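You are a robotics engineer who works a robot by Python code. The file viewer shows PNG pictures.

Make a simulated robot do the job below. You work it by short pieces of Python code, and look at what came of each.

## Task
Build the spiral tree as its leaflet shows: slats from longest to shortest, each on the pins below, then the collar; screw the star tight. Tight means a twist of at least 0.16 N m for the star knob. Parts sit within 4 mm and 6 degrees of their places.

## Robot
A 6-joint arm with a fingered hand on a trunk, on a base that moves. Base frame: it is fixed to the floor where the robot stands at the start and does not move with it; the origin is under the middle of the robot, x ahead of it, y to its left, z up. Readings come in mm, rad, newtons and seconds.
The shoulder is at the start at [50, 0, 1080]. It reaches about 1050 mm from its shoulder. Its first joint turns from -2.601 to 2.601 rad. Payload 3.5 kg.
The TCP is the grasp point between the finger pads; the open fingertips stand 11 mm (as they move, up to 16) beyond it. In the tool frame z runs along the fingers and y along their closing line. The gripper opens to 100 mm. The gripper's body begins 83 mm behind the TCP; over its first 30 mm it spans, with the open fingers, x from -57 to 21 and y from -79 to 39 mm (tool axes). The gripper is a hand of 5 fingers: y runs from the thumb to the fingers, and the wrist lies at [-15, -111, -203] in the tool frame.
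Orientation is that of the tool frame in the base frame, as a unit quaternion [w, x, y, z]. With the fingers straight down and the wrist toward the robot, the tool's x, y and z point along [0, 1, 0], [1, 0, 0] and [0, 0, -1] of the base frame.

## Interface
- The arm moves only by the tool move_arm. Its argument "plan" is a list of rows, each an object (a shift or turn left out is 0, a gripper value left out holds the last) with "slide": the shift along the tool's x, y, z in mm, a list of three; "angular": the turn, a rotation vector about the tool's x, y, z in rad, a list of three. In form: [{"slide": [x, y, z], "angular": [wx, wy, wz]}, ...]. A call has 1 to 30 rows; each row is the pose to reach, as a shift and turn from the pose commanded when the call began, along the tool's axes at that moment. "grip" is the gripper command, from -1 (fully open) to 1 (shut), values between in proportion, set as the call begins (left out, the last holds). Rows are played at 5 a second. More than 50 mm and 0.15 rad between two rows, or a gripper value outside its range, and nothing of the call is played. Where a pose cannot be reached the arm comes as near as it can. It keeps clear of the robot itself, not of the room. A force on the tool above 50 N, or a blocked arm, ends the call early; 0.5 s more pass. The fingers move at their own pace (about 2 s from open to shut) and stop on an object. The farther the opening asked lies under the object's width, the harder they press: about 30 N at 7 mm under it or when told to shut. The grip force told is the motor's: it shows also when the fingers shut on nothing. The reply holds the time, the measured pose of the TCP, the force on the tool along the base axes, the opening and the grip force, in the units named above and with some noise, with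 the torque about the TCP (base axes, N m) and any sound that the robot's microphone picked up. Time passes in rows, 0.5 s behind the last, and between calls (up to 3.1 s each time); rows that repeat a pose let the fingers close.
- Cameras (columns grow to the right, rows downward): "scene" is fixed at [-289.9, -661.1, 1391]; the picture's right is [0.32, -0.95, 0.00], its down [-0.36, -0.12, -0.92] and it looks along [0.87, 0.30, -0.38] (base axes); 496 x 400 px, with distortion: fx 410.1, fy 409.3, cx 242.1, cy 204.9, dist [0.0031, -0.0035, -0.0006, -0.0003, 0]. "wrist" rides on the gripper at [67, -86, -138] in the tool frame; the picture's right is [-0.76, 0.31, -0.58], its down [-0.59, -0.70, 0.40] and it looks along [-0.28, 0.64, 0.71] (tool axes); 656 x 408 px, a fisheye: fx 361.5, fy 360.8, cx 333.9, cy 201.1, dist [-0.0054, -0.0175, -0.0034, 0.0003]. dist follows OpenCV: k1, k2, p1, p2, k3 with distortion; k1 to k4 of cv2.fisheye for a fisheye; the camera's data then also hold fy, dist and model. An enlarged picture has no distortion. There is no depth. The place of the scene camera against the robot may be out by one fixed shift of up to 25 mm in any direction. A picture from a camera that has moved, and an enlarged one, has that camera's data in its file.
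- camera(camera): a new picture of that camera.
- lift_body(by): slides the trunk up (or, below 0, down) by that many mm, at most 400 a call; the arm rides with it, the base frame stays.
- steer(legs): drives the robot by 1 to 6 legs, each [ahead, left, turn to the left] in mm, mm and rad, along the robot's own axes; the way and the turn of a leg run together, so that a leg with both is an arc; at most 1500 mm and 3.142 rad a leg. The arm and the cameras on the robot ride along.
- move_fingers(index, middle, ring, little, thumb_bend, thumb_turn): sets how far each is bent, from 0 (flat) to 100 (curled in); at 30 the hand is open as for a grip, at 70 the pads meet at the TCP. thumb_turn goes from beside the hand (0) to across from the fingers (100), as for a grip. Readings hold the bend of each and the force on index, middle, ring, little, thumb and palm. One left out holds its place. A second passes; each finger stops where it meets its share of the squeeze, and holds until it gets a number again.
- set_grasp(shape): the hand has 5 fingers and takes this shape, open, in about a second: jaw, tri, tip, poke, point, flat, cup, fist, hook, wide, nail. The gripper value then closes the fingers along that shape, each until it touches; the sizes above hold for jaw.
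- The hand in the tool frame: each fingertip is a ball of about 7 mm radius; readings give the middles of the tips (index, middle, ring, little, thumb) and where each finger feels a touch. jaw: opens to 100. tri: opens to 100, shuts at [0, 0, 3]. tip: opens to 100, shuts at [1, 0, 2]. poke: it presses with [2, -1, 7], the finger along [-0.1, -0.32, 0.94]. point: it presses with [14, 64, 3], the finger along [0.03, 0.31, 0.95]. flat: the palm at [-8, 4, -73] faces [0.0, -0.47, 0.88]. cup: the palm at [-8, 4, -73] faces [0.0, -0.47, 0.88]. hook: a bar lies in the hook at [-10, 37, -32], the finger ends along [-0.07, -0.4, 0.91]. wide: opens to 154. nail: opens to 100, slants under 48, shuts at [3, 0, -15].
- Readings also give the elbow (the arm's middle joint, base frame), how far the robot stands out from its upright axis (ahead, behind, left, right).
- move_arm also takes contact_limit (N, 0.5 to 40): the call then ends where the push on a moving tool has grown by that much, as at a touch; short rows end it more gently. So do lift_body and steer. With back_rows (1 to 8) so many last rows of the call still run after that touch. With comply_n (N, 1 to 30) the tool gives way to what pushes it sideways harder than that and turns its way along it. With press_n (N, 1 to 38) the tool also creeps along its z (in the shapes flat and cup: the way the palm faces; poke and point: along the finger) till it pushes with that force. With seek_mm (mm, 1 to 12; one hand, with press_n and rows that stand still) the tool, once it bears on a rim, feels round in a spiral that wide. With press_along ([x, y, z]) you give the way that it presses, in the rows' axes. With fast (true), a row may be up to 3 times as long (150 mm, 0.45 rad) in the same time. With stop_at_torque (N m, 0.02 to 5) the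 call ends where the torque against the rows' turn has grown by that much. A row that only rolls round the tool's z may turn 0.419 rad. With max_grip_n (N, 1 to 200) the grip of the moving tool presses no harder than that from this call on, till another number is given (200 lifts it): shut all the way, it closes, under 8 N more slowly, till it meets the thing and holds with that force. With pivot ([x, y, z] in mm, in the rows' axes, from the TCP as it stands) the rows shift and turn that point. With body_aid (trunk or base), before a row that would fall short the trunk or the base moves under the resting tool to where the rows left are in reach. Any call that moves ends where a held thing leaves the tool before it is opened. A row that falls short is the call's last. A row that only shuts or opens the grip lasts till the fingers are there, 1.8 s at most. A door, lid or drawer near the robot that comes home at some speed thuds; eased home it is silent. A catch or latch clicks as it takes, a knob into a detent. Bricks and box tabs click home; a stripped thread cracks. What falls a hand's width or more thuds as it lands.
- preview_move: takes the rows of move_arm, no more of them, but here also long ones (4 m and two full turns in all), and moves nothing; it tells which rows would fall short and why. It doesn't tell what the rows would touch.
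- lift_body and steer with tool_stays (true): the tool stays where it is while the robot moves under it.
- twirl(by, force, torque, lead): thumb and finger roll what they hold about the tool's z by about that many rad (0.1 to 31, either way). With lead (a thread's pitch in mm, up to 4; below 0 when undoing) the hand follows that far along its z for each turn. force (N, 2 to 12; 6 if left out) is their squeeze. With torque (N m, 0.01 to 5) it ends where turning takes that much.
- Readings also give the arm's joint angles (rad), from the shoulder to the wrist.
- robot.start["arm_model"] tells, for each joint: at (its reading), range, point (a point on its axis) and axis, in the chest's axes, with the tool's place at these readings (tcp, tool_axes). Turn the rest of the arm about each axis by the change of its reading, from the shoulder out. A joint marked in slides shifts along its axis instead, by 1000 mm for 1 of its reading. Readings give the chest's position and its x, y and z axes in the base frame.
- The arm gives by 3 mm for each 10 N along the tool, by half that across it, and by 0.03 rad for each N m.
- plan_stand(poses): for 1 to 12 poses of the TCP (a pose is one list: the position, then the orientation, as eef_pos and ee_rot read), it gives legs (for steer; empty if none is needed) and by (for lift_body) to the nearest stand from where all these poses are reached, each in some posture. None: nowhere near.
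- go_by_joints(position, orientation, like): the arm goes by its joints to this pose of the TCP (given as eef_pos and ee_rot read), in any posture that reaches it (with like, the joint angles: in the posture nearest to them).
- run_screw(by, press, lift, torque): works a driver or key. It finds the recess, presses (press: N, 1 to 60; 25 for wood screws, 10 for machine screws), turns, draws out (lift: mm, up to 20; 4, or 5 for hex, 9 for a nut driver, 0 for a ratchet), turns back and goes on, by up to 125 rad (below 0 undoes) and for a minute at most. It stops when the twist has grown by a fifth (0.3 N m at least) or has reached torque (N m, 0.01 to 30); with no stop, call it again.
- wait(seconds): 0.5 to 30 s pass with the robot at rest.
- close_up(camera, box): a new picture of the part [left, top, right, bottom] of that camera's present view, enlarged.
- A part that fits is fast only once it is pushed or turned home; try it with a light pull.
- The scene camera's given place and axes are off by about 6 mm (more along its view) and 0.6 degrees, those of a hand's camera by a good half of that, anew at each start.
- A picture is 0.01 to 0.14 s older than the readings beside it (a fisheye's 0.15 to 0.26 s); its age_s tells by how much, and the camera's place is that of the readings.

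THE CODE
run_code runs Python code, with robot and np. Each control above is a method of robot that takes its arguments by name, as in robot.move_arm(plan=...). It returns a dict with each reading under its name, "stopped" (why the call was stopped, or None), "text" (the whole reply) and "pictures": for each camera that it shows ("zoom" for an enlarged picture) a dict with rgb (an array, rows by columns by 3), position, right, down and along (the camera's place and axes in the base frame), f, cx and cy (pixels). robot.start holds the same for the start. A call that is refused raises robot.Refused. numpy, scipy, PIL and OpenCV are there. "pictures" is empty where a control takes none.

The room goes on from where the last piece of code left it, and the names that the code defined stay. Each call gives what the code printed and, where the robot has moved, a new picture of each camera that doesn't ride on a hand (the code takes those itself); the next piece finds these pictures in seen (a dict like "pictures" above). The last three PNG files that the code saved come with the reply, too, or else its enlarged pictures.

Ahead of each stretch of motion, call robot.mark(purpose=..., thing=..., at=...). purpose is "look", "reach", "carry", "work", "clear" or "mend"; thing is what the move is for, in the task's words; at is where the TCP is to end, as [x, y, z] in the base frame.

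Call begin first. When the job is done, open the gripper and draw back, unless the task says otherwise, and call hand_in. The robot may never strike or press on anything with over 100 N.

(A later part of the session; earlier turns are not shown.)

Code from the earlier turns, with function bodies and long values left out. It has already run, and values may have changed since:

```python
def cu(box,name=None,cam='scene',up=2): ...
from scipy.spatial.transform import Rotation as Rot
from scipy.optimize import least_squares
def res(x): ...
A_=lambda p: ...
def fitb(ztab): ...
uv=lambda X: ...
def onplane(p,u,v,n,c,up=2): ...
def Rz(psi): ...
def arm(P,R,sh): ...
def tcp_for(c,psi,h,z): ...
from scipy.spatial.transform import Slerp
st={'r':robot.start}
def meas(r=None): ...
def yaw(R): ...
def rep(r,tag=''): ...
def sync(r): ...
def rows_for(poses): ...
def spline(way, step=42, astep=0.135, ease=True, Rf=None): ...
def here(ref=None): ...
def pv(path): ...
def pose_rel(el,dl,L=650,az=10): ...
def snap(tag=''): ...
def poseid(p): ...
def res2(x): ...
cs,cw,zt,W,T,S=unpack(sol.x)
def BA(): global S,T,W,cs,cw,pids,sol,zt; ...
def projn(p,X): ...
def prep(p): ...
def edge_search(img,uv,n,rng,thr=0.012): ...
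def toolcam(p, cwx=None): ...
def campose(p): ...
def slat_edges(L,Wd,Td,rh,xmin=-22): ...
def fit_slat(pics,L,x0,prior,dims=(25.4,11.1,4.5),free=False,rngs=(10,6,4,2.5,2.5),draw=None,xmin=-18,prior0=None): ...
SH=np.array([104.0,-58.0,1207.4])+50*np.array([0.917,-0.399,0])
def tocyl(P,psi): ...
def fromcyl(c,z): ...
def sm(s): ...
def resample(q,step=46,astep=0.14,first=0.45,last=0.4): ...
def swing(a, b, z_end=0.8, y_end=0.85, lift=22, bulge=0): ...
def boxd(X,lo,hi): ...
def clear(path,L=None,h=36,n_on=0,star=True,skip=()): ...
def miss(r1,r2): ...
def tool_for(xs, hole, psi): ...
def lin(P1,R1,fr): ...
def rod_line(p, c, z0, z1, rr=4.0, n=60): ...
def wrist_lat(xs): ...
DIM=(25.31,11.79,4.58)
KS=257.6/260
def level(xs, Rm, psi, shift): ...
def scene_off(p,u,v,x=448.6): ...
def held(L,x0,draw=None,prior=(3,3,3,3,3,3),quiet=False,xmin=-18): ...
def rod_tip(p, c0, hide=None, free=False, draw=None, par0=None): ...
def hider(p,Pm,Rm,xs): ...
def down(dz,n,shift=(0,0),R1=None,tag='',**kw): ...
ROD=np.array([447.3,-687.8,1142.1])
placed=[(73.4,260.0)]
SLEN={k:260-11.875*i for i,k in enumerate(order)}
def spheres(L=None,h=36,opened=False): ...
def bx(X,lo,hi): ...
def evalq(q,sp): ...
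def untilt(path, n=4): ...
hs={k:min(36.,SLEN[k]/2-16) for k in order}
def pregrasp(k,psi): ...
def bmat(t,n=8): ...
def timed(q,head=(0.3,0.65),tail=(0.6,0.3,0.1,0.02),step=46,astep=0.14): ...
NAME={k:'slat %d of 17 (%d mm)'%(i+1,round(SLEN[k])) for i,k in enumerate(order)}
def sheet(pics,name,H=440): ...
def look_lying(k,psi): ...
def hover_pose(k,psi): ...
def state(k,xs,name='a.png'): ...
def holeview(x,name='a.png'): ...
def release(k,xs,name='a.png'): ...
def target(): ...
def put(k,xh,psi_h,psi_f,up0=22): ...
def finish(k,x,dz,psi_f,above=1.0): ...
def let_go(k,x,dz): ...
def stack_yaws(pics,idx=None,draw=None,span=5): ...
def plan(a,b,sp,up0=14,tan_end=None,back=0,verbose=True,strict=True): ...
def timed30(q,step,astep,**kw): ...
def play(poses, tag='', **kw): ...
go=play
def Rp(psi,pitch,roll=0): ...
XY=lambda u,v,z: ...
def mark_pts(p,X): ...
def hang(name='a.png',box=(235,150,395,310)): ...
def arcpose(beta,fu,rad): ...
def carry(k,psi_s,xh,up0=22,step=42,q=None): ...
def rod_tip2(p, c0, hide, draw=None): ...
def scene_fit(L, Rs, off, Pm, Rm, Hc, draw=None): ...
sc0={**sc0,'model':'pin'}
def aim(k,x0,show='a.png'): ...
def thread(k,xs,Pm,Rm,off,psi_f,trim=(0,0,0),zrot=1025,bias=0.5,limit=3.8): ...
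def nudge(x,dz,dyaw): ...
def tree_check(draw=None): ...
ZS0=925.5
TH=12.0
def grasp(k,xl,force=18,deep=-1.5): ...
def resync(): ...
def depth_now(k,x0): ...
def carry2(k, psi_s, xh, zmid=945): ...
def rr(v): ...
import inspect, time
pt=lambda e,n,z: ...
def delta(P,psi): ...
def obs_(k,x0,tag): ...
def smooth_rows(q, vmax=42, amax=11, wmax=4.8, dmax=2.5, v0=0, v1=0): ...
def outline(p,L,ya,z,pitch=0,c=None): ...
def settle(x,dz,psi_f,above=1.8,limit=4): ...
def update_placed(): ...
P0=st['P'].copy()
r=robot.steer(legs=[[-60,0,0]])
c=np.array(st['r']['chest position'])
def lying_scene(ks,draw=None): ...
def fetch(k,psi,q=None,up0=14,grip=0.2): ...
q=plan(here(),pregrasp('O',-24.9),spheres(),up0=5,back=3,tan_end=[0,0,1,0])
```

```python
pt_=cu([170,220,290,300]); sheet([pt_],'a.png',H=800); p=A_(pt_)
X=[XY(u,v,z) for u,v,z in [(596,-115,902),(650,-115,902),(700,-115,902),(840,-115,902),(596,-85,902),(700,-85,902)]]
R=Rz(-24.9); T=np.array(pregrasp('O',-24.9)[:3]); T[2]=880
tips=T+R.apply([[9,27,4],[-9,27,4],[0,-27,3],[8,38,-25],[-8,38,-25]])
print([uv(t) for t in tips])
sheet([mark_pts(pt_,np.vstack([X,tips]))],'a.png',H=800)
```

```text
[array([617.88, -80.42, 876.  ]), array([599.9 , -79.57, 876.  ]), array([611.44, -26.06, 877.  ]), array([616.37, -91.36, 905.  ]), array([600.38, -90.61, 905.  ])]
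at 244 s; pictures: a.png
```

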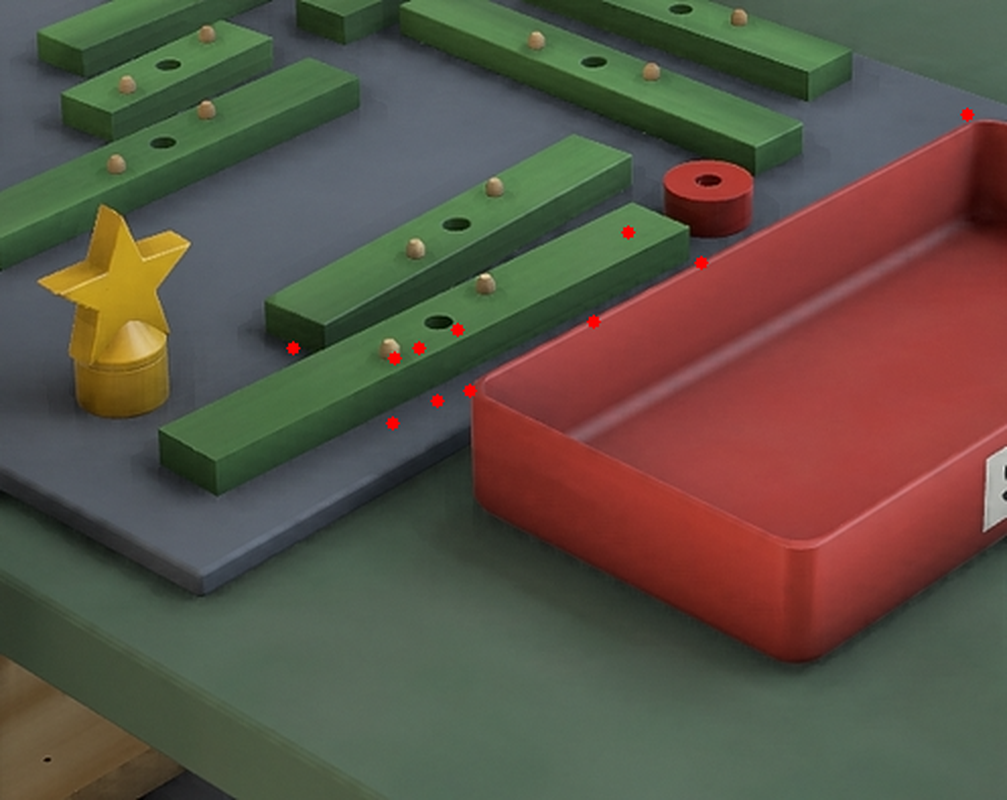

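```python
src=inspect.getsource(evalq).replace("bx(Xu,[590,-255,0],[845,-85,910])","bx(Xu,[592,-250,0],[845,-108,905])"); exec(src)
xl=fetch('O',-24.9,q=q)
def lower(k,xl,deep=-2.0,ybias=-0.3):
    R1=st['R']*Rot.from_rotvec(np.radians(xl[3:6])); P1=st['P']+st['R'].apply(xl[:3])-R1.apply([hs[k]+0.3,ybias,deep])
    P0=st['P'].copy(); sl=Slerp([0,1],Rot.concatenate([st['R'],R1]))
    rows=[(np.r_[P0[:2]+(P1-P0)[:2]*fh,P0[2]+(P1-P0)[2]*fz],sl(fh)) for fh,fz in [(0.8,0.25),(1,0.58),(1,0.82),(1,0.94),(1,1)]]
    r=play(rows,'down'); print(r['finger forces'])
    if r['stopped'] or r['ft_force'][2]>12: raise Exception('down')
    return r
r=lower('O',xl)
sheet([cu([170,150,400,380],cam='wrist'),cu([185,225,255,281])],'a.png',H=500)
```

```text
reach 16 t 248.0 P [ 545.2 -278.6  905.7] dP [ 0.3   1.04 -0.3 ] dR [-0.14 -0.09  0.41] yaw -24.5 F [-0.1, 0.2, 0.0] T [0.0, 0.0, -0.01] w 40.5 gf 0.1 
lying [33.77  3.53 22.06 -0.48 -0.34  0.61] vs [35.36  1.98 24.3 ] [(100, 1.0), (95, 1.0), (82, 0.67), (14, 1.0), (96, 0.66)]
down t 249.3 P [ 540.  -281.   882.3] dP [-1.14  0.71  0.15] dR [-0.17  0.07  0.32] yaw -25.2 F [0.4, -0.7, 0.1] T [-0.04, 0.02, 0.01] w 40.5 gf 0.0 
[0.1, 0.1, 0.1, 0.0, 0.1, 0.0]
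at 249 s; pictures: scene, a.png
```

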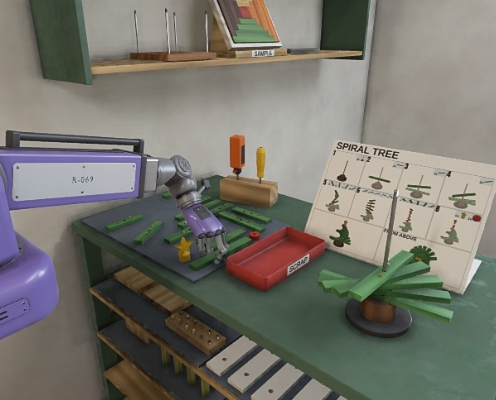

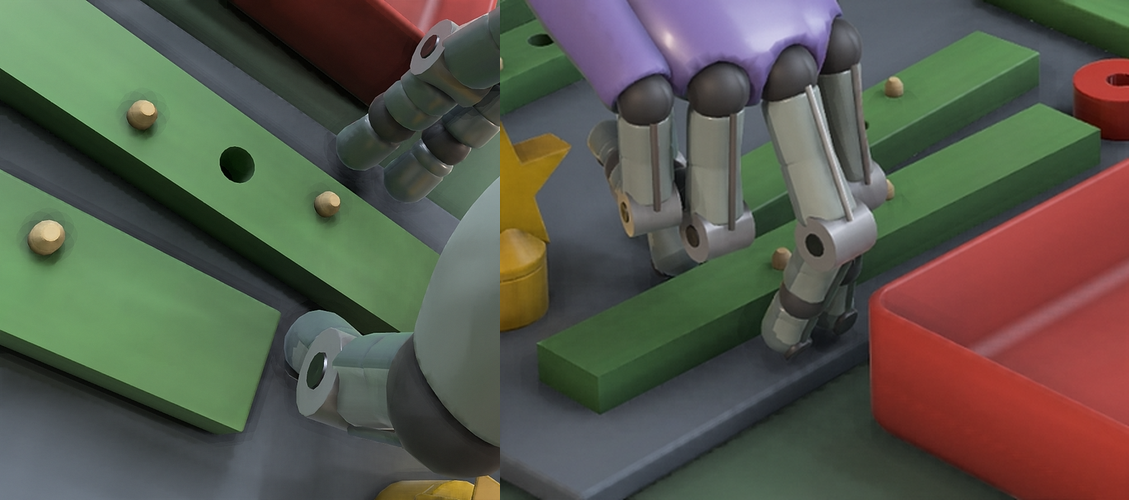

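```python
x0_,Pm,Rm=held(SLEN['O'],[36.3,-0.3,0.5,0,0,0])
P0=st['P'].copy(); r=play([(P0-[0,0,z],st['R']) for z in (1.6,2.8,3.6)],'touch'); print(r['finger forces'],r.get('touch'))
x1_,Pm,Rm=held(SLEN['O'],[36.3,-0.3,-2,0,0,0])
sheet([cu([170,150,400,380],cam='wrist'),cu([195,235,235,267])],'a.png',H=500)
```

```text
held [36.3   0.28  3.77 -2.08  0.52 -0.29] [(93, 1.0), (95, 1.0), (85, 0.66), (96, 0.91)] hole [ 574.22 -297.7   878.16] tilt [-2.74  0.29] yaw -24.9
touch t 250.1 P [ 540.2 -281.4  880.9] dP [-0.94  0.31  2.35] dR [ 0.01 -0.21  0.44] yaw -25.1 F [-0.1, -0.2, 4.7] T [0.11, -0.11, 0.01] w 41.0 gf 0.1 
[0.0, 0.1, 0.1, 0.1, 4.9, 0.0] [None, None, None, None, [4.0, -30.4, 11.6]]
held [36.7   0.3   0.69 -1.49  1.74 -1.18] [(91, 1.0), (95, 1.0), (81, 0.57), (11, 0.55), (96, 0.98)] hole [ 574.85 -297.23  880.61] tilt [-2.    1.61] yaw -24.0
at 250 s; pictures: scene, a.png
```

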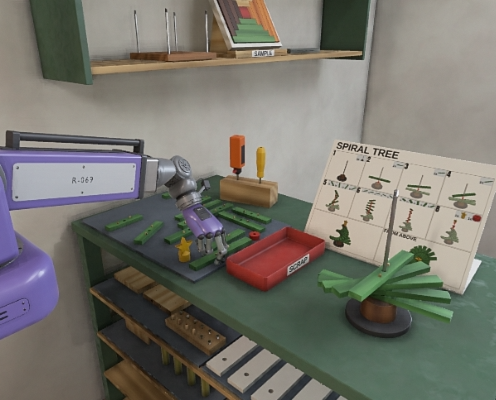

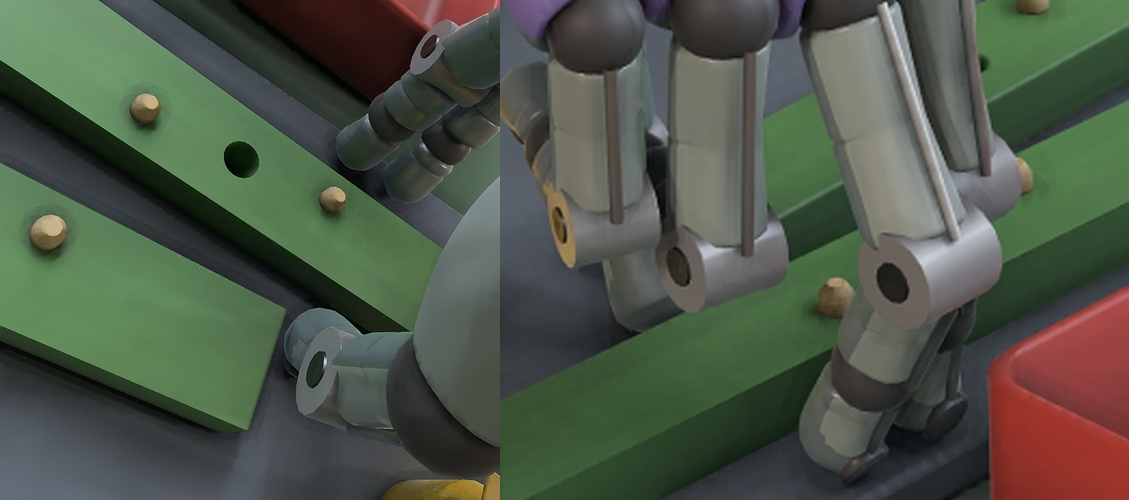

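```python
k='O'
r=play([(st['P']+[0,0,0.5],st['R'])]*3,'grip',grip=1,max_grip_n=11); x2=obs_(k,[36.3,0,-0.4,0,0,0],'gripO')
robot.mark(purpose='carry',thing=NAME[k],at=[411,-683,985.5])
P0=st['P'].copy()
r=play([(P0+[0,0,z],st['R']) for z in (3,7,9)],'lift'); x3=obs_(k,x2,'liftO')
sheet([cu([170,150,400,380],cam='wrist'),cu([195,235,235,267])],'a.png',H=500)
```

```text
grip t 252.3 P [ 540.6 -280.8  880.9] dP [-0.54  0.91  1.85] dR [ 0.01 -0.21  0.44] yaw -25.1 F [0.9, 1.8, 5.6] T [0.11, -0.12, 0.0] w 22.8 gf 11.1 
held [36.28 -1.78 -0.22 -0.8   1.22  1.3 ] [(92, 1.0), (95, 1.0), (80, 0.47), (14, 0.57), (96, 0.99)] hole [ 575.86 -294.6   881.43] tilt [-1.21  1.06] yaw -26.3
   ff [4.3, 5.1, 0.1, 0.0, 15.0, 0.0] touch [[8.8, 9.1, 2.9], [-8.6, 7.8, 2.9], None, None, [0.9, -19.4, 5.6]] 
   tips [[8.9, 15.5, 2.7], [-9.2, 12.3, 2.3], [0.0, -22.8, 1.7]] bend [66.0, 66.0, 97.0, 100.0, 57.0, 100.0] w 22.8 gf 11.1
lift t 253.3 P [ 540.9 -280.7  887.6] dP [-0.24  1.01 -0.45] dR [-0.06  0.04  0.44] yaw -25.1 F [-0.8, -0.4, -0.1] T [0.03, 0.03, 0.01] w 21.9 gf 10.6 
held [36.93 -3.07 -1.77  0.67 -1.86  2.48] [(92, 1.0), (94, 1.0), (93, 1.0), (14, 1.0), (85, 0.66)] hole [ 576.2  -294.22  888.85] tilt [-0.08 -2.11] yaw -27.7
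   ff [4.6, 5.7, 0.0, 0.1, 10.4, 0.0] touch [[8.9, 8.8, 2.4], [-8.1, 8.5, 4.0], None, None, [-1.3, -17.3, 3.0]] 
   tips [[8.9, 15.5, 2.7], [-9.2, 14.0, 2.8], [0.0, -22.2, 4.0]] bend [66.0, 65.0, 100.0, 100.0, 58.0, 100.0] w 21.9 gf 10.6
at 253 s; pictures: scene, a.png
```

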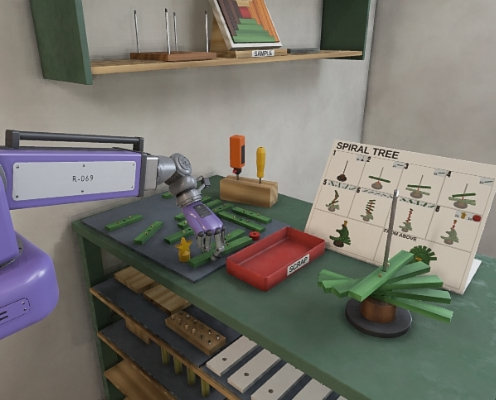

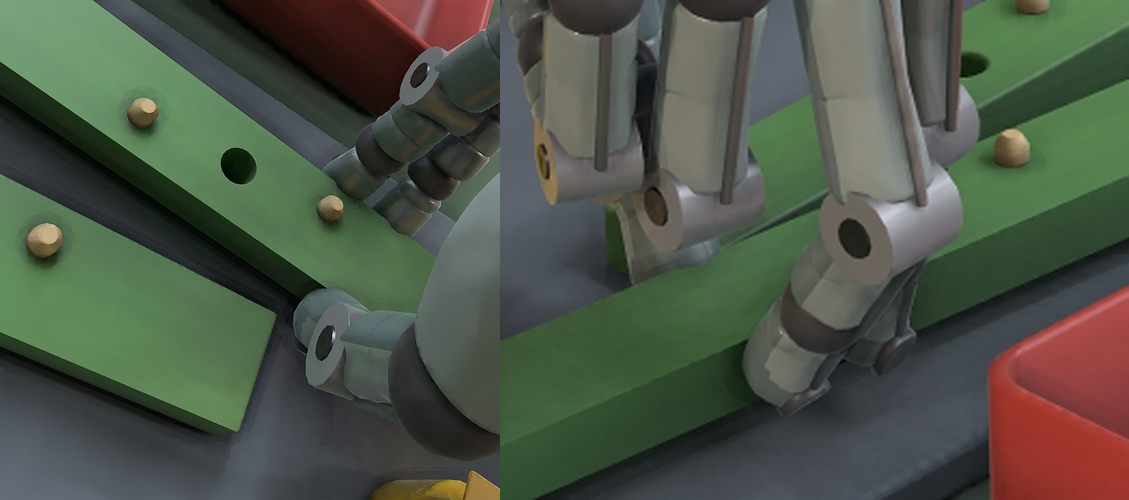

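```python
def ease_end(path):
    (Pa,Ra),(Pb,Rb)=path[-2],path[-1]; sl=Slerp([0,1],Rot.concatenate([Ra,Rb]))
    return path[:-1]+[(Pa+(Pb-Pa)*0.85,sl(0.85)),(Pb,Rb)]
def carry(k,psi_s,xh,up0=14,q=None,zh=1187.5,**kw):
    psi_h=psi_s+xh[5]*0.8; resync()
    a=here(); b=[*(np.r_[ROD[:2],0]-Rz(psi_h).apply([xh[0],xh[1],0]))[:2],zh,psi_h]
    if q is None: q=plan(a,b,spheres(SLEN[k],hs[k]+0.5),up0=up0)
    path=untilt(ease_end(smooth_rows(q,**kw)))
    robot.mark(purpose='carry',thing=NAME[k],at=[b[0],b[1],ZS0+TH*len(placed)])
    r=go(path,'carry %d'%len(path)); print(r['finger forces'],r.get('touch'))
    if r['stopped']: raise Exception(r['stopped'])
    return r
r=carry('O',-6.9,x3,up0=18,dmax=3.5)
xs,Pm,Rm,off,ok=aim('O',x3); print(ok)
```

```text
plan cost 702 len 692 {'rod': 20, 'tray': 20, 'mat': 6, 'star': 8, 'in': 12, 'pitch': 25}  
carry 24 t 258.9 P [ 410.5 -687.1 1187. ] dP [ 0.25  0.59 -0.5 ] dR [ 0.11 -0.   -0.01] yaw -4.9 F [0.0, -1.0, -0.2] T [-0.01, 0.0, -0.01] w 20.3 gf 11.0 
[4.2, 5.4, 0.1, 0.0, 9.7, 0.1] [[7.3, 9.6, 2.7], [-9.2, 8.1, 2.6], None, None, [-1.6, -17.7, 2.3]]
held [36.54 -4.18  0.17 -1.04 -2.98  0.93] [(92, 0.99), (93, 1.0), (92, 1.0), (4, 0.5), (96, 0.78)] hole [ 449.21 -687.69 1187.15] tilt [-1.02 -2.93] yaw -6.0
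tip [ 448.2  -688.95] (np.float64(0.65), np.float64(-5.15), np.float64(0.6), 0.76, 0.45) wrist off [ 1.    1.26 44.9 ] scene shift [-1.2  -1.72] (157, 364) left [-0.25 -0.03] => off [ 0.63  0.32 43.24]
True
at 259 s; pictures: scene, a.png
```

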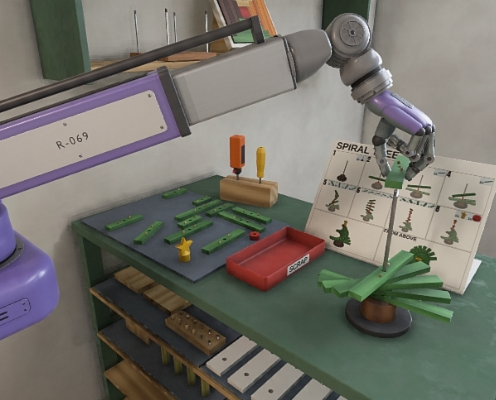

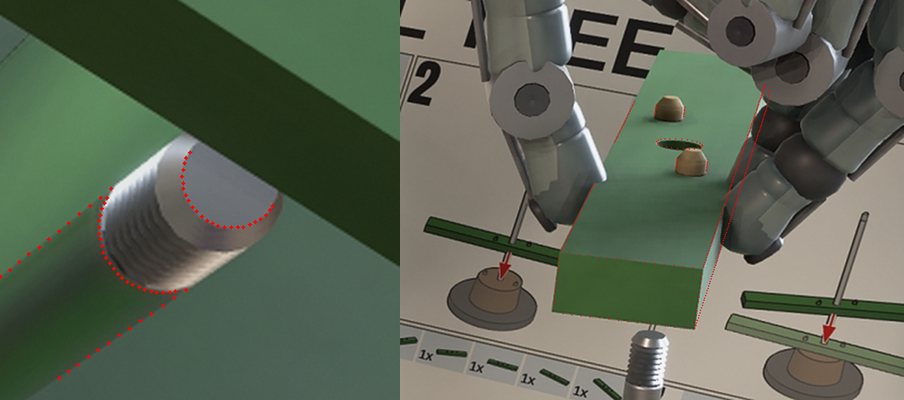

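```python
def thread2(k,xs,Pm,Rm,off,psi_f,trim=(0,0,0),zrot=1025,bias=0.5,limit=3.2,stop=9):
    off=np.array(off,float)+trim; Rs=Rm*Rot.from_rotvec(np.radians(xs[3:6])); psi_h=yaw(Rs); psi_h+=360*round((psi_f-psi_h)/360)
    if abs(psi_f-psi_h)<4: psi_h=psi_f
    mid=off+Rs.apply([0,0,6]); Pt,Rt=level(xs,Rm,psi_h,np.array([-mid[0],-mid[1],0]))
    zh=ROD[2]+mid[2]+6; seat=ZS0+TH*len(placed); piv=Rt.apply(xs[:3]+[0,0,6]); zc=ROD[2]+11.8; ex=Rz(psi_h).apply([1,0,0])
    def at(z,f=0,b=0):
        D=Rot.from_euler('z',(psi_f-psi_h)*f,degrees=True); return (Pt+piv-D.apply(piv)+[0,0,z-zh]-ex*b,D*Rt)
    P0=st['P'].copy(); sl=Slerp([0,1],Rot.concatenate([st['R'],Rt]))
    if zh>zc+14: rows=[(P0+(Pt-P0)*0.6+[0,0,-4],sl(0.6)),at(zh-9,0,bias),at(zc+4,0,bias),at(zc+1,0,bias),at(zc-1.5,0,bias),at(zc-4.5,0,bias),at(zc-9,0,bias*0.5)]; z0=zc-9
    else: rows=[at(zh-3),at(zh-7)]; z0=zh-7
    zend=seat+stop+2.5
    if psi_h!=psi_f:
        zr=min(z0-1,max(min(zrot,zend+abs(psi_f-psi_h)*2.5),zend+6)); n=int(np.ceil((z0-zr)/40)); rows+=[at(z) for z in np.linspace(z0,zr,n+1)[1:]]
        n=int(np.ceil(abs(psi_f-psi_h)/4)); rows+=[at(zr+(zend-zr)*f,f) for f in np.arange(1,n+1)/n]
    elif z0>zend:
        n=int(np.ceil((z0-zend)/40)); rows+=[at(z) for z in np.linspace(z0,zend,n+1)[1:]]
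    rows+=[at(seat+stop,1)]
    return go(rows,'thread',contact_limit=limit)
pf=target()-180; print(pf)
r=thread2('O',xs,Pm,Rm,off,pf)
x,dz,tl,ya=state('O',xs); print(r['finger forces'])
```

```text
-6.900000000000006
thread t 262.2 P [ 408.8 -687.3 1136.5] dP [ -0.84   0.08 141.81] dR [ 0.21 -0.22 -0.19] yaw -6.1 F [-0.4, -0.4, -0.8] T [0.02, -0.03, 0.01] w 20.4 gf 11.3 STOP stopped in row 8: the force on the tool changed by as much as was asked; the commanded pose now lies on the row's line, as far along as the tool got
held [36.03 -4.08 -7.56 -1.11  4.25  0.86] [(89, 1.0), (95, 1.0), (93, 1.0), (8, 0.12), (90, 0.64)] hole [ 445.47 -687.85 1145.73] tilt [-0.01  7.35] yaw -6.9
over seat 160.4
[4.8, 5.6, 0.1, 0.1, 10.4, 0.0]
at 262 s; pictures: scene, a.png
```

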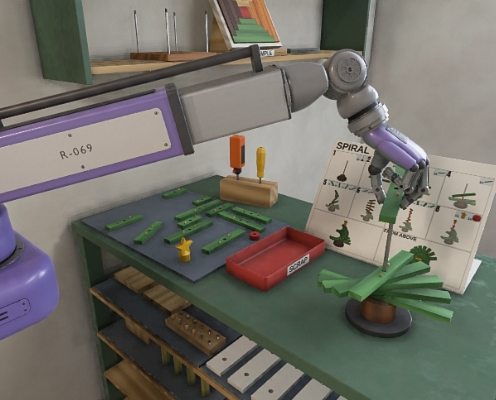

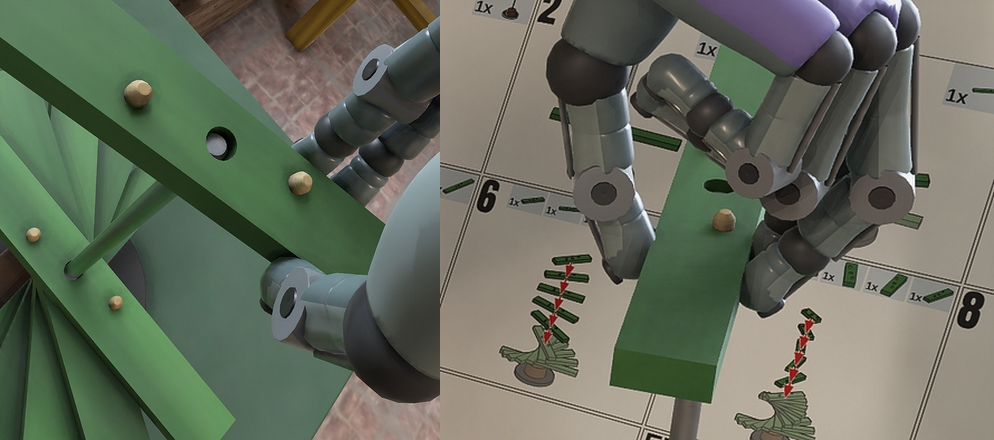

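```python
def descend(k,x,dz,psi_f,stop=9,limit=2.6,sh=(0,0,0)):
    Pm,Rm=campose(snap()); Pt,Rt=level(x,Rm,psi_f,np.array(sh,float)); P0=st['P'].copy(); sl=Slerp([0,1],Rot.concatenate([st['R'],Rt]))
    piv=st['R'].apply(x[:3]+[0,0,6]); n=max(1,int(np.ceil(np.degrees((Rt*st['R'].inv()).magnitude())/2.5)))
    rows=[(P0+piv-(sl(f)*st['R'].inv()).apply(piv)+np.array(sh)*f,sl(f)) for f in np.arange(1,n+1)/n]
    D=dz-stop; zs=[3,8]+list(np.linspace(8,D-2.5,int(np.ceil((D-10.5)/40))+1)[1:])+[D] if D>14 else [D*0.4,D*0.8,D]
    return go(rows+[(Pt-[0,0,z],Rt) for z in zs],'descend',contact_limit=limit)
robot.mark(purpose='carry',thing=NAME['O'],at=[411,-687,985.5])
r=descend('O',x,dz,pf,stop=10)
x,dz,tl,ya=state('O',x); print(r['finger forces'])
```

```text
descend t 268.0 P [ 407.9 -687.6 1034.4] dP [-0.73 -0.3  43.69] dR [-0.49  0.26  0.06] yaw -6.0 F [2.1, -0.8, -1.0] T [-0.04, -0.02, -0.03] w 19.8 gf 10.9 STOP stopped in row 8: the force on the tool changed by as much as was asked; the commanded pose now lies on the row's line, as far along as the tool got
held [36.41 -4.5  -7.37 -1.38  4.06  0.52] [(79, 0.94), (95, 1.0), (93, 1.0), (4, 1.0), (81, 0.9)] hole [ 446.64 -687.34 1040.78] tilt [-0.57 -0.29] yaw -6.5
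over seat 54.4
[4.9, 5.5, 0.0, 0.0, 9.7, 0.0]
at 268 s; pictures: scene, a.png
```

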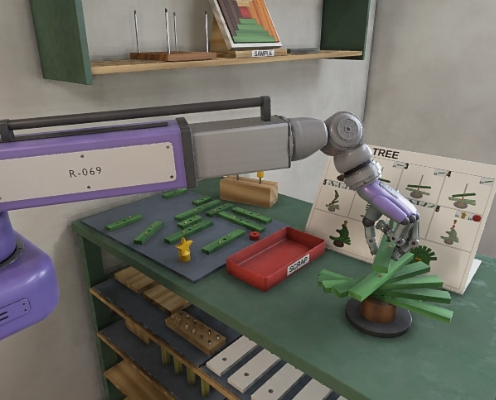

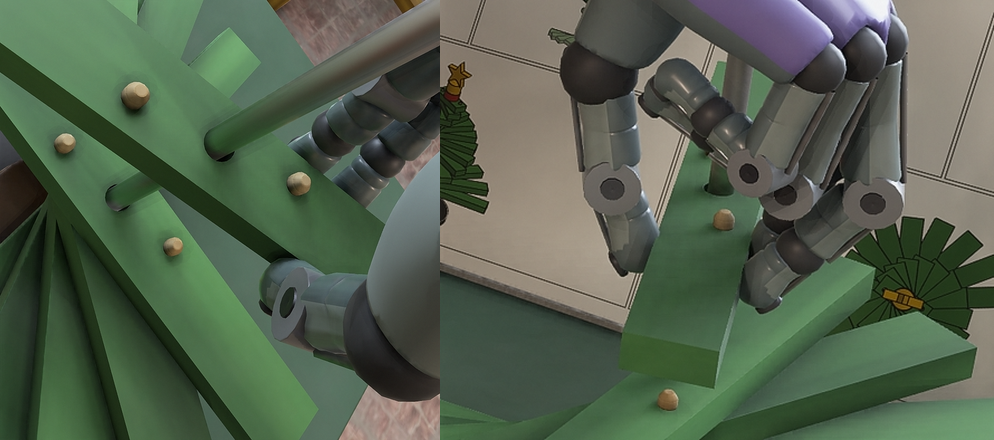

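```python
r=descend('O',x,dz,pf,stop=9,sh=(1.4,-0.5,0),limit=3.5)
x,dz,tl,ya=state('O',x); print(r['finger forces'])
```

```text
descend t 270.6 P [ 409.3 -688.2  989.1] dP [ 0.01 -0.33  0.35] dR [0.15 0.2  0.35] yaw -6.0 F [-0.2, 1.3, -0.1] T [0.01, 0.02, -0.01] w 20.0 gf 11.1 
held [36.38 -4.92 -7.48 -1.36  2.46  0.96] [(80, 0.86), (94, 1.0), (93, 1.0), (14, 1.0), (78, 0.76)] hole [ 447.45 -687.    995.92] tilt [ 0.19 -1.73] yaw -6.9
over seat 9.5
[4.7, 5.5, 0.1, 0.1, 10.1, 0.0]
at 271 s; pictures: scene, a.png
```

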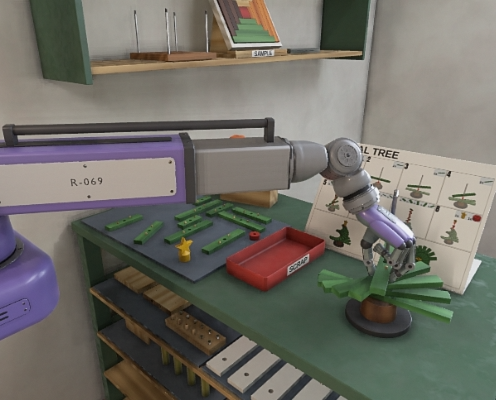

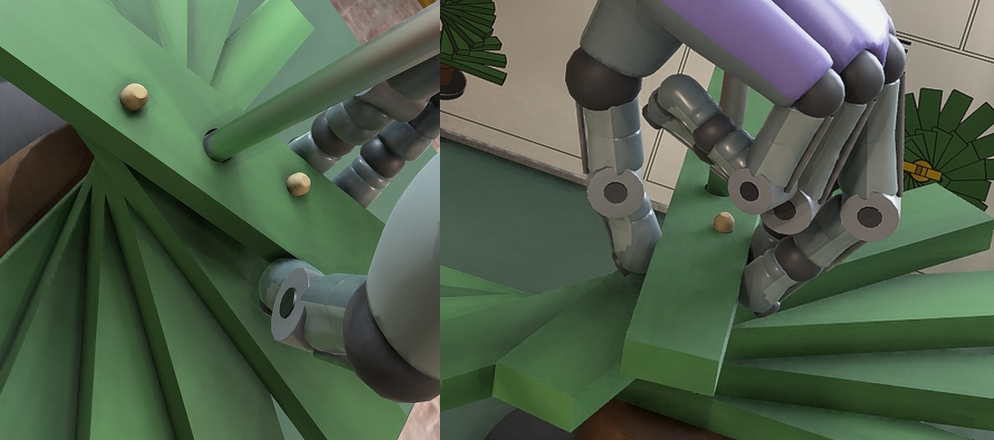

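```python
P0=st['P'].copy(); r=play([(P0+[0,0.5,-z],st['R']) for z in (2,3.6,4.6)],'seat',contact_limit=3)
x,dz,tl,ya=state('O',x); print(r['finger forces'],r['touch'])
placed.append((ya,SLEN['O'])); _z=ZS0; print(tree_check()); placed.pop()
```

```text
seat t 271.7 P [ 409.2 -686.7  984.7] dP [-0.09  0.67  0.55] dR [0.14 0.09 0.35] yaw -6.0 F [-1.0, -0.3, 1.3] T [0.03, 0.0, 0.0] w 20.0 gf 11.3 
held [36.47 -4.19 -8.13 -1.15  3.91  1.77] [(84, 0.93), (95, 1.0), (92, 1.0), (14, 1.0), (75, 0.8)] hole [ 447.05 -686.79  991.93] tilt [ 0.23 -0.27] yaw -7.8
over seat 5.6
[5.6, 4.8, 0.0, 0.1, 9.8, 0.0] [[9.1, 8.9, 3.2], [-8.8, 8.1, 3.7], None, None, [-0.9, -17.4, 2.3]]
stack dev [ 0.6  1.8  0.7 -0.2  0.3 -1.7]
(array([ 73.7 ,  94.9 , 113.8 , -47.1 , -26.64,  -8.64]), array([ 0.6 ,  1.8 ,  0.7 , -0.2 ,  0.26, -1.74]))
at 272 s; pictures: scene, a.png
```

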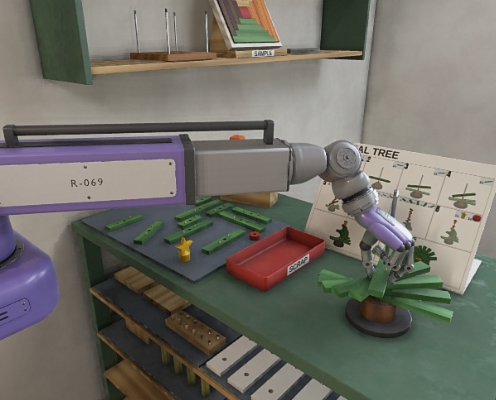

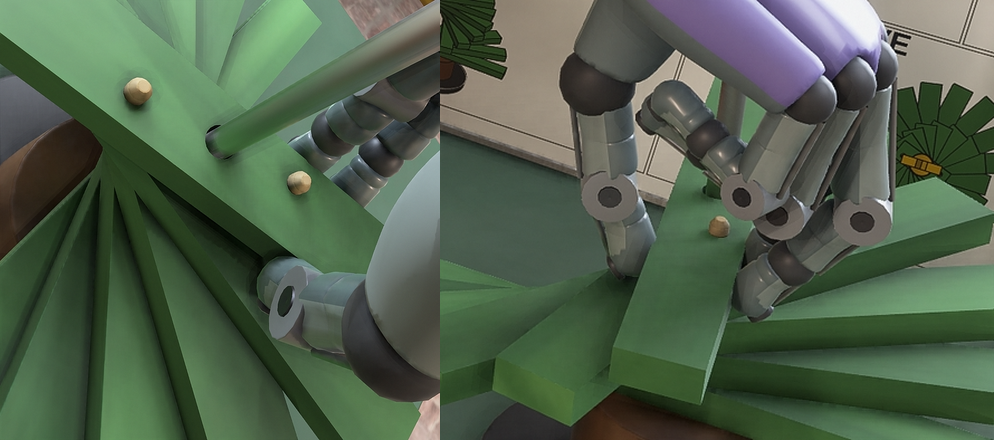

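```python
r=nudge(x,0.3,1.7)
x,dz,tl,ya=state('O',x); print(r['finger forces'],r['touch'])
placed.append((ya,SLEN['O'])); print(tree_check()); placed.pop()
```

```text
nudge t 272.7 P [ 410.4 -688.7  984.3] dP [ 1.1  -0.22  0.45] dR [0.2  0.19 0.13] yaw -4.5 F [-2.8, -0.4, 0.3] T [-0.03, 0.03, -0.03] w 20.0 gf 11.2 
held [36.53 -3.78 -8.08 -1.19  3.82  2.34] [(83, 0.93), (95, 1.0), (94, 0.98), (14, 1.0), (73, 0.85)] hole [ 448.07 -687.36  989.73] tilt [ 0.3  -0.46] yaw -6.8
over seat 4.2
[5.5, 4.8, 0.0, 0.0, 9.7, 0.1] [[8.6, 9.0, 2.5], [-7.9, 7.5, 4.3], None, None, [0.7, -17.2, 3.1]]
stack dev [ 0.6  1.8  0.7 -0.2  0.4 -0.1]
(array([ 73.7 ,  94.9 , 113.8 , -47.1 , -26.54,  -7.01]), array([ 0.6 ,  1.8 ,  0.7 , -0.2 ,  0.36, -0.11]))
at 273 s; pictures: scene, a.png
```

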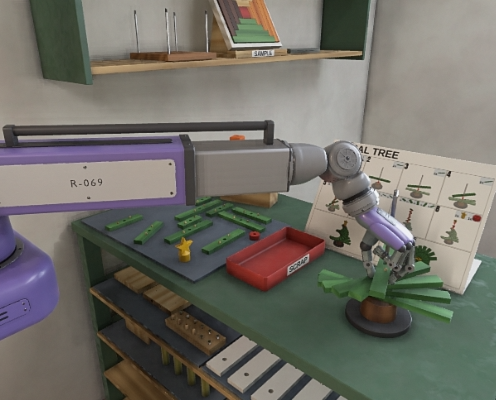

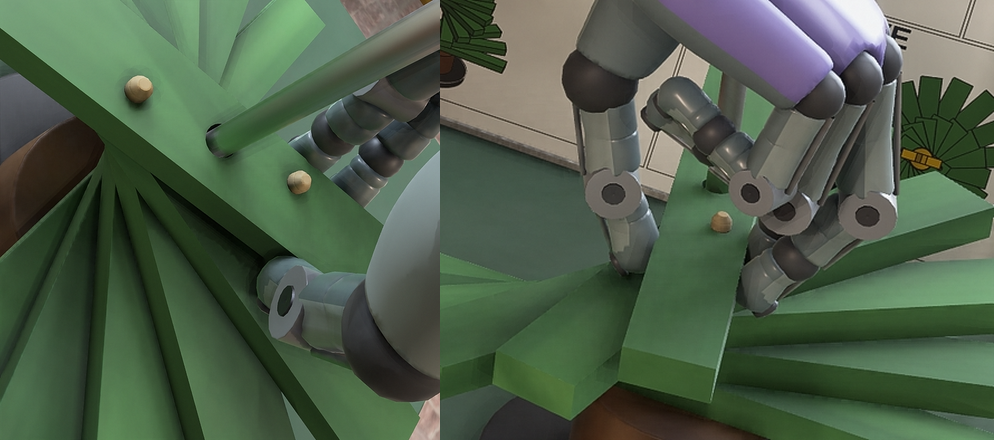

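```python
def release(k,xs,name='a.png',grip=0.2):
    robot.mark(purpose='clear',thing=NAME[k],at=(st['P']+[0,0,14]).tolist())
    r=play([(st['P'],st['R'])],'open',grip=grip)
    return state(k,xs,name)
x2,dz,tl,ya=release('O',x+[0,0,5,0,0,0])
```

```text
open t 274.5 P [ 410.9 -688.6  984.1] dP [ 1.6  -0.12  0.25] dR [0.2  0.18 0.25] yaw -4.4 F [-0.1, 0.9, 0.6] T [0.01, 0.03, -0.04] w 40.8 gf 0.0 
held [36.13 -3.28 -4.35 -1.78  3.57  2.85] [(85, 0.93), (95, 1.0), (91, 1.0), (14, 1.0), (80, 0.86)] hole [ 447.84 -687.63  985.82] tilt [-0.31 -0.69] yaw -7.3
over seat 0.3
at 274 s; pictures: scene, a.png
```

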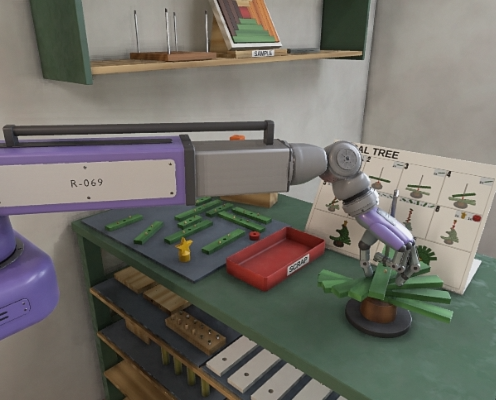

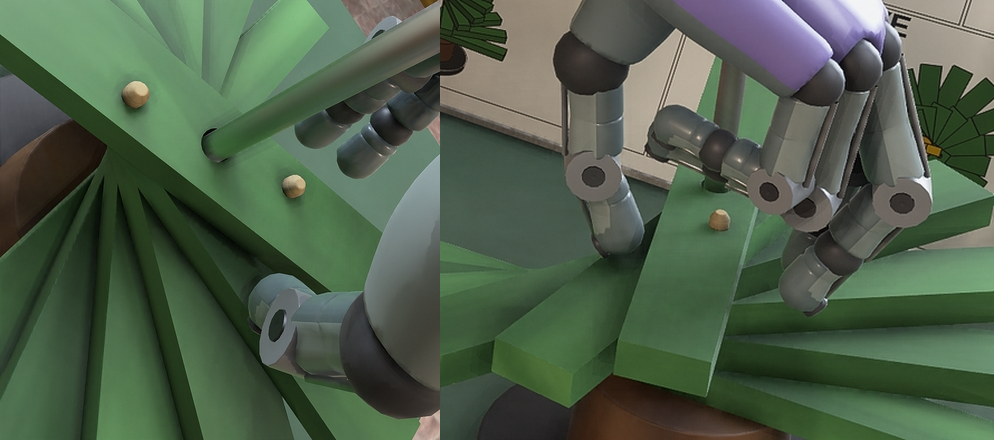

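```python
placed.append((ya,SLEN['O'])); update_placed()
def look_lying(k,psi):
    pz=cu([170,150,400,380],cam='wrist'); pw=cu([30,40,340,330],cam='wrist'); Pm,Rm=campose(pz); Pm[2]=(Pm[2]+st['P'][2]+st['r']['eef_pos'][2])/3
    x0=np.r_[Rm.inv().apply(np.array([*S[k][:2],881.2])-Pm),np.degrees((Rm.inv()*Rz(psi)).as_rotvec())]; best=None
    for dy in (0,-1.5,1.5,-3,3):
        x,q=fit_slat([toolcam(pw),toolcam(pz)],SLEN[k]*KS,x0+[0,dy,0,0,0,0],[3,3,0.15,0.1,0.1,2],dims=DIM,rngs=(14,8,4,2.5,2.5),prior0=x0); sc=sum(n*f for n,f in q.values())
        if best is None or sc>best[0]: best=(sc,x,q)
        if len(q)==5 and min(f for n,f in q.values())>0.8 and q[4][0]>70: break
    sc,x,q=best; print('lying',x[:6],'vs',x0[:3],list(q.values()))
    return x[:6],q,pw
def lower(k,xl,ybias=0.0,z=879.6):
    R1=Rz(yaw(st['R']*Rot.from_rotvec(np.radians(xl[3:6])))); P1=st['P']+st['R'].apply(xl[:3])-R1.apply([hs[k]+0.3,ybias,0]); P1[2]=z
    P0=st['P'].copy(); sl=Slerp([0,1],Rot.concatenate([st['R'],R1]))
    rows=[(np.r_[P0[:2]+(P1-P0)[:2]*fh,P0[2]+(P1-P0)[2]*fz],sl(fh)) for fh,fz in [(0.8,0.22),(1,0.52),(1,0.78),(1,0.93),(1,1)]]
    r=play(rows,'down'); print(r['finger forces'],r.get('touch'))
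    if r['stopped'] or r['ft_force'][2]>12: raise Exception('down')
    return r
def both(k,name='a.png'):
    c=projn(A_(sc0),st['P'])[0]; sheet([cu([170,150,400,380],cam='wrist'),cu([int(c[0]-25),int(c[1]-22),int(c[0]+25),int(c[1]+18)])],name)
hs['I']=35
xl=fetch('I',-22.4)
r=lower('I',xl,ybias=4.5); both('I')
```

```text
stack dev [ 0.7  1.8  0.7 -0.4  0.2 -0.3]
plan cost 1025 len 968 {'rod': 16, 'mat': 6, 'tree': 1, 'pitch': 15}  
reach 23 t 280.2 P [ 784.9 -105.   911. ] dP [-1.28  2.45  5.  ] dR [0.38 0.16 0.25] yaw -22.1 F [-1.0, -0.6, -0.6] T [0.01, 0.02, 0.0] w 40.8 gf 0.0 
lying [36.05  6.24 27.54 -0.3   0.14  0.4 ] vs [34.7   3.66 27.76] [(97, 1.0), (81, 1.0), (90, 1.0), (14, 1.0), (95, 0.73)]
down t 281.5 P [ 785.5 -106.7  884.1] dP [-0.83  2.43  4.5 ] dR [0.29 0.29 0.07] yaw -22.7 F [0.4, -0.4, -0.1] T [-0.02, -0.02, 0.02] w 40.8 gf 0.1 
[0.1, 0.0, 0.1, 0.0, 0.0, 0.1] None
at 281 s; pictures: scene, a.png
```

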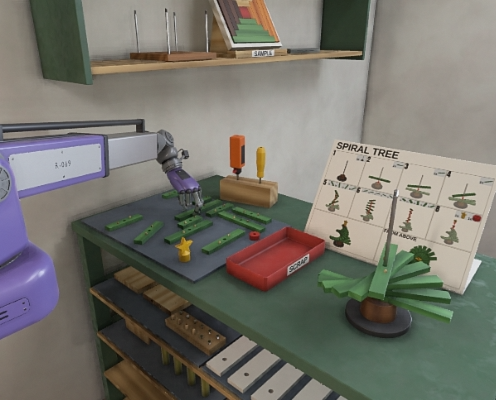

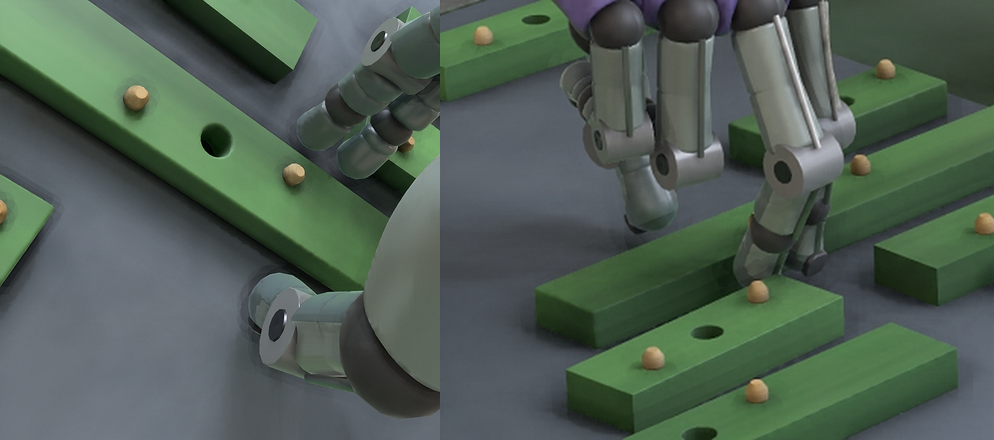

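```python
HIST=[]
_rep=rep
def rep(r,tag=''):
    _rep(r,tag); P,R=meas(r)
    if np.linalg.norm(r['ft_force'])<1.6 and not r['stopped']: HIST.append(((R*st['R'].inv()).as_rotvec(),P-st['P']))
    return r
def sync(r):
    st['r']=r; st['P'],st['R']=meas(r); HIST.clear()
def resync():
    # the commanded pose is only known through the readings: take out the mean offset
    if len(HIST)>=2:
        a=np.mean([h[0] for h in HIST[-6:]],0); st['R']=Rot.from_rotvec(a*0.8)*st['R']
    if HIST:
        d=np.mean([h[1] for h in HIST[-2:]],0)
        if np.linalg.norm(d)>1.2: st['P']=st['P']+d*0.85
    HIST.clear()
st['R']=Rot.from_rotvec(np.radians([0.27,0.2,0.18]))*st['R']; st['P']=st['P']+[-1,2.4,4.7]
def grip_(k,force=13):
    r=st['r']; F=r['ft_force'][2]; P0=st['P'].copy()
    if F<1.5:
        D=float(np.clip(r['eef_pos'][2]-879.4,1.2,7)); r=play([(P0-[0,0,D*f],st['R']) for f in ((0.55,0.85,1) if D>2.5 else (1,))],'touch'); print(r['finger forces']); F=r['ft_force'][2]
    dz=float(np.clip((F-3.0)*0.33,-1.2,2))
    r=play([(st['P']+[0,0,dz],st['R'])]*3,'grip',grip=1,max_grip_n=force); print(r['finger forces'],r.get('touch'))
    if r['width']<15: raise Exception('grip')
    return r
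def lift_(k):
    robot.mark(purpose='carry',thing=NAME[k],at=[411,-687,ZS0+TH*len(placed)])
    P0=st['P'].copy(); r=play([(P0+[0,0,z],st['R']) for z in (3,7,9)],'lift'); print(r['finger forces'],r.get('touch'))
    if r['stopped']: raise Exception('lift')
    t=r['touch']; y=((t[0][1]+t[1][1])/2+t[4][1])/2
    x,Pm,Rm=held(SLEN[k],[hs[k]+0.5,y+0.5,-0.5,0,-1,1],xmin=max(-18,14-hs[k])); return x
r=grip_('I'); xh=lift_('I'); both('I')
```

```text
touch t 282.1 P [ 785.5 -106.2  881.2] dP [0.17 0.53 1.6 ] dR [ 0.02  0.09 -0.11] yaw -22.7 F [0.4, 0.4, 3.6] T [0.04, -0.03, 0.0] w 40.6 gf 0.1 
[0.1, 0.7, 0.1, 0.0, 1.7, 0.0]
grip t 283.3 P [ 785.3 -106.2  881.7] dP [-0.03  0.53  1.9 ] dR [0.25 0.05 0.02] yaw -22.6 F [0.4, 0.5, 5.8] T [0.12, -0.08, 0.01] w 18.7 gf 4.5 
[0.9, 1.7, 0.0, 0.0, 6.0, 0.1] [[8.8, 10.2, 3.6], [-8.8, 11.0, 7.4], None, None, [2.3, -23.4, 10.4]]
lift t 284.4 P [ 785.2 -107.7  889.1] dP [-0.13 -0.97  0.3 ] dR [-0.09  0.11 -0.11] yaw -22.7 F [-0.7, 1.1, -0.5] T [-0.03, 0.04, -0.03] w 17.9 gf 13.0 
[7.0, 6.8, 0.0, 0.0, 13.8, 0.0] [[8.8, 9.5, 4.3], [-7.6, 10.2, 4.6], None, None, [0.1, -15.9, 2.5]]
held [36.09 -1.84 -1.03  1.57 -1.28  1.8 ] [(89, 1.0), (86, 1.0), (91, 1.0), (14, 0.64), (82, 0.71)] hole [ 819.57 -118.74  889.99] tilt [ 1.71 -1.67] yaw -24.4
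at 284 s; pictures: scene, a.png
```

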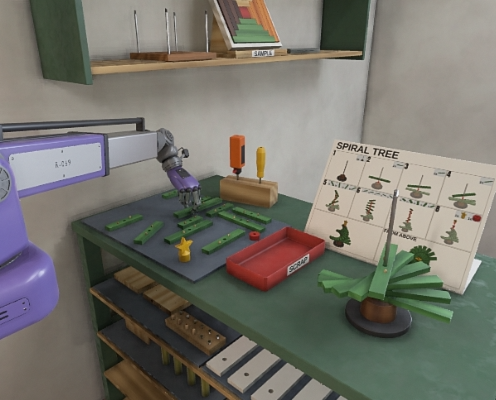

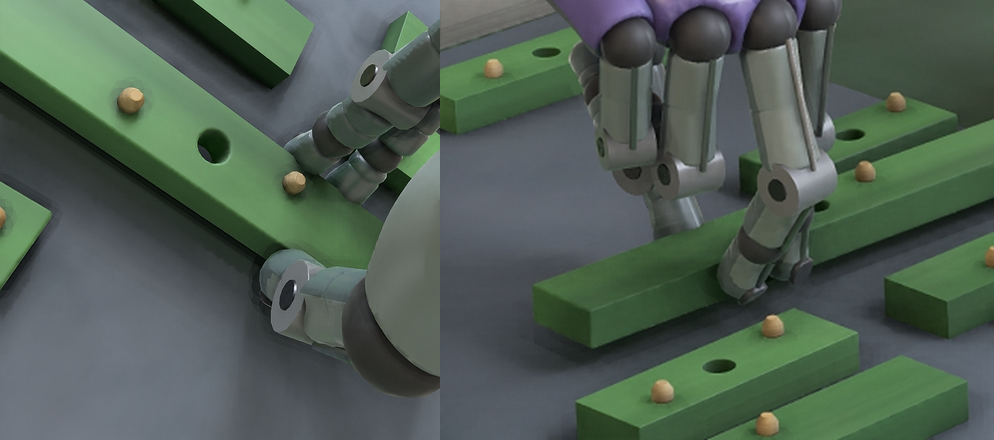

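```python
def grip_(k,force=13):
    r=st['r']; F=r['ft_force'][2]; P0=st['P'].copy()
    if F<1.2:
        D=float(np.clip(r['eef_pos'][2]-879.7,1.2,7)); r=play([(P0-[0,0,D*f],st['R']) for f in ((0.55,0.85,1) if D>2.5 else (1,))],'touch'); print(r['finger forces']); F=r['ft_force'][2]
    rows=[(st['P'],st['R'])]*2
    if F>5.5: rows=[(st['P']+[0,0,min(2.5,(F-3.5)*0.33)],st['R'])]*7
    r=play(rows,'grip',grip=1,max_grip_n=force); print(r['finger forces'],r.get('touch'))
    if r['grip_force']<0.85*force or min(r['finger forces'][:2])<0.25*force: r=robot.wait(seconds=0.5); rep(r,'wait'); print(r['finger forces'])
    if r['width']<14: raise Exception('grip')
    return r
r=carry('I',13.1,xh,dmax=3.5)
xs,Pm,Rm,off,ok=aim('I',xh); print(ok)
```

```text
plan cost 1022 len 1017 {'rod': 21, 'driver': 41, 'mat': 3, 'pitch': 15}  
carry 35 t 289.1 P [ 577.3 -424.  1072.1] dP [ 0.09 -0.2  -2.68] dR [-0.13 -0.34  0.12] yaw -5.7 F [-0.3, 0.7, -0.1] T [-0.03, 0.01, -0.04] w 18.1 gf 12.9 
carry 35 t 293.9 P [ 412.7 -700.7 1184.9] dP [-0.12 -2.06 -2.6 ] dR [-0.18 -0.37 -0.29] yaw 14.3 F [-0.2, -0.1, -0.6] T [0.0, 0.03, 0.0] w 18.8 gf 12.9 
[6.2, 6.4, 0.1, 0.1, 12.6, 0.0] [[8.9, 10.9, 4.0], [-8.1, 9.9, 4.3], None, None, [1.1, -16.1, 2.6]]
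held [36.41 -1.58 -0.56  2.77 -1.76  1.9 ] [(89, 1.0), (92, 1.0), (90, 0.99), (10, 0.4), (69, 0.65)] hole [ 449.63 -688.51 1184.57] tilt [ 2.49 -1.43] yaw 12.5
tip [ 447.76 -688.06] (np.float64(4.85), np.float64(0.15), np.float64(0.2), 0.74, 0.76) wrist off [ 1.86 -0.45 43.03] scene shift [-0.16 -1.28] (68, 210) left [ 0.17 -0.18] => off [ 1.77 -0.77 41.9 ]
True
at 294 s; pictures: scene, a.png
```

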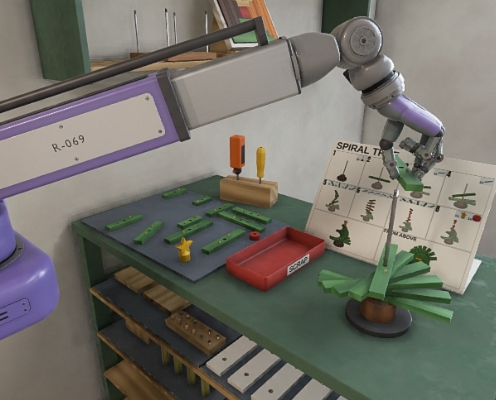

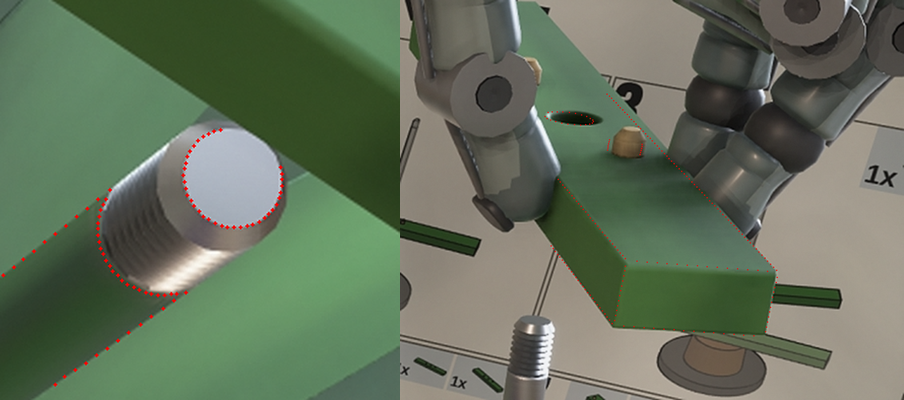

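```python
pf=target()-180; print(pf)
r=thread2('I',xs,Pm,Rm,off,pf,bias=0.3)
x,dz,tl,ya=state('I',xs); print(r['finger forces'])
```

```text
13.099999999999994
thread t 297.6 P [ 410.4 -700.4 1121.6] dP [ -0.81  -2.11 112.4 ] dR [ 0.3  -0.14  0.01] yaw 15.2 F [1.6, -1.1, -0.7] T [0.0, 0.01, 0.01] w 18.9 gf 12.9 STOP stopped in row 8: the force on the tool changed by as much as was asked; the commanded pose now lies on the row's line, as far along as the tool got
held [37.06 -1.49 -0.62  2.73 -1.09  1.84] [(79, 0.97), (89, 1.0), (90, 0.98), (74, 0.72)] hole [ 447.72 -688.21 1123.2 ] tilt [0.25 0.54] yaw 13.4
over seat 125.7
[5.7, 7.5, 0.0, 0.0, 13.4, 0.0]
at 298 s; pictures: scene, a.png
```

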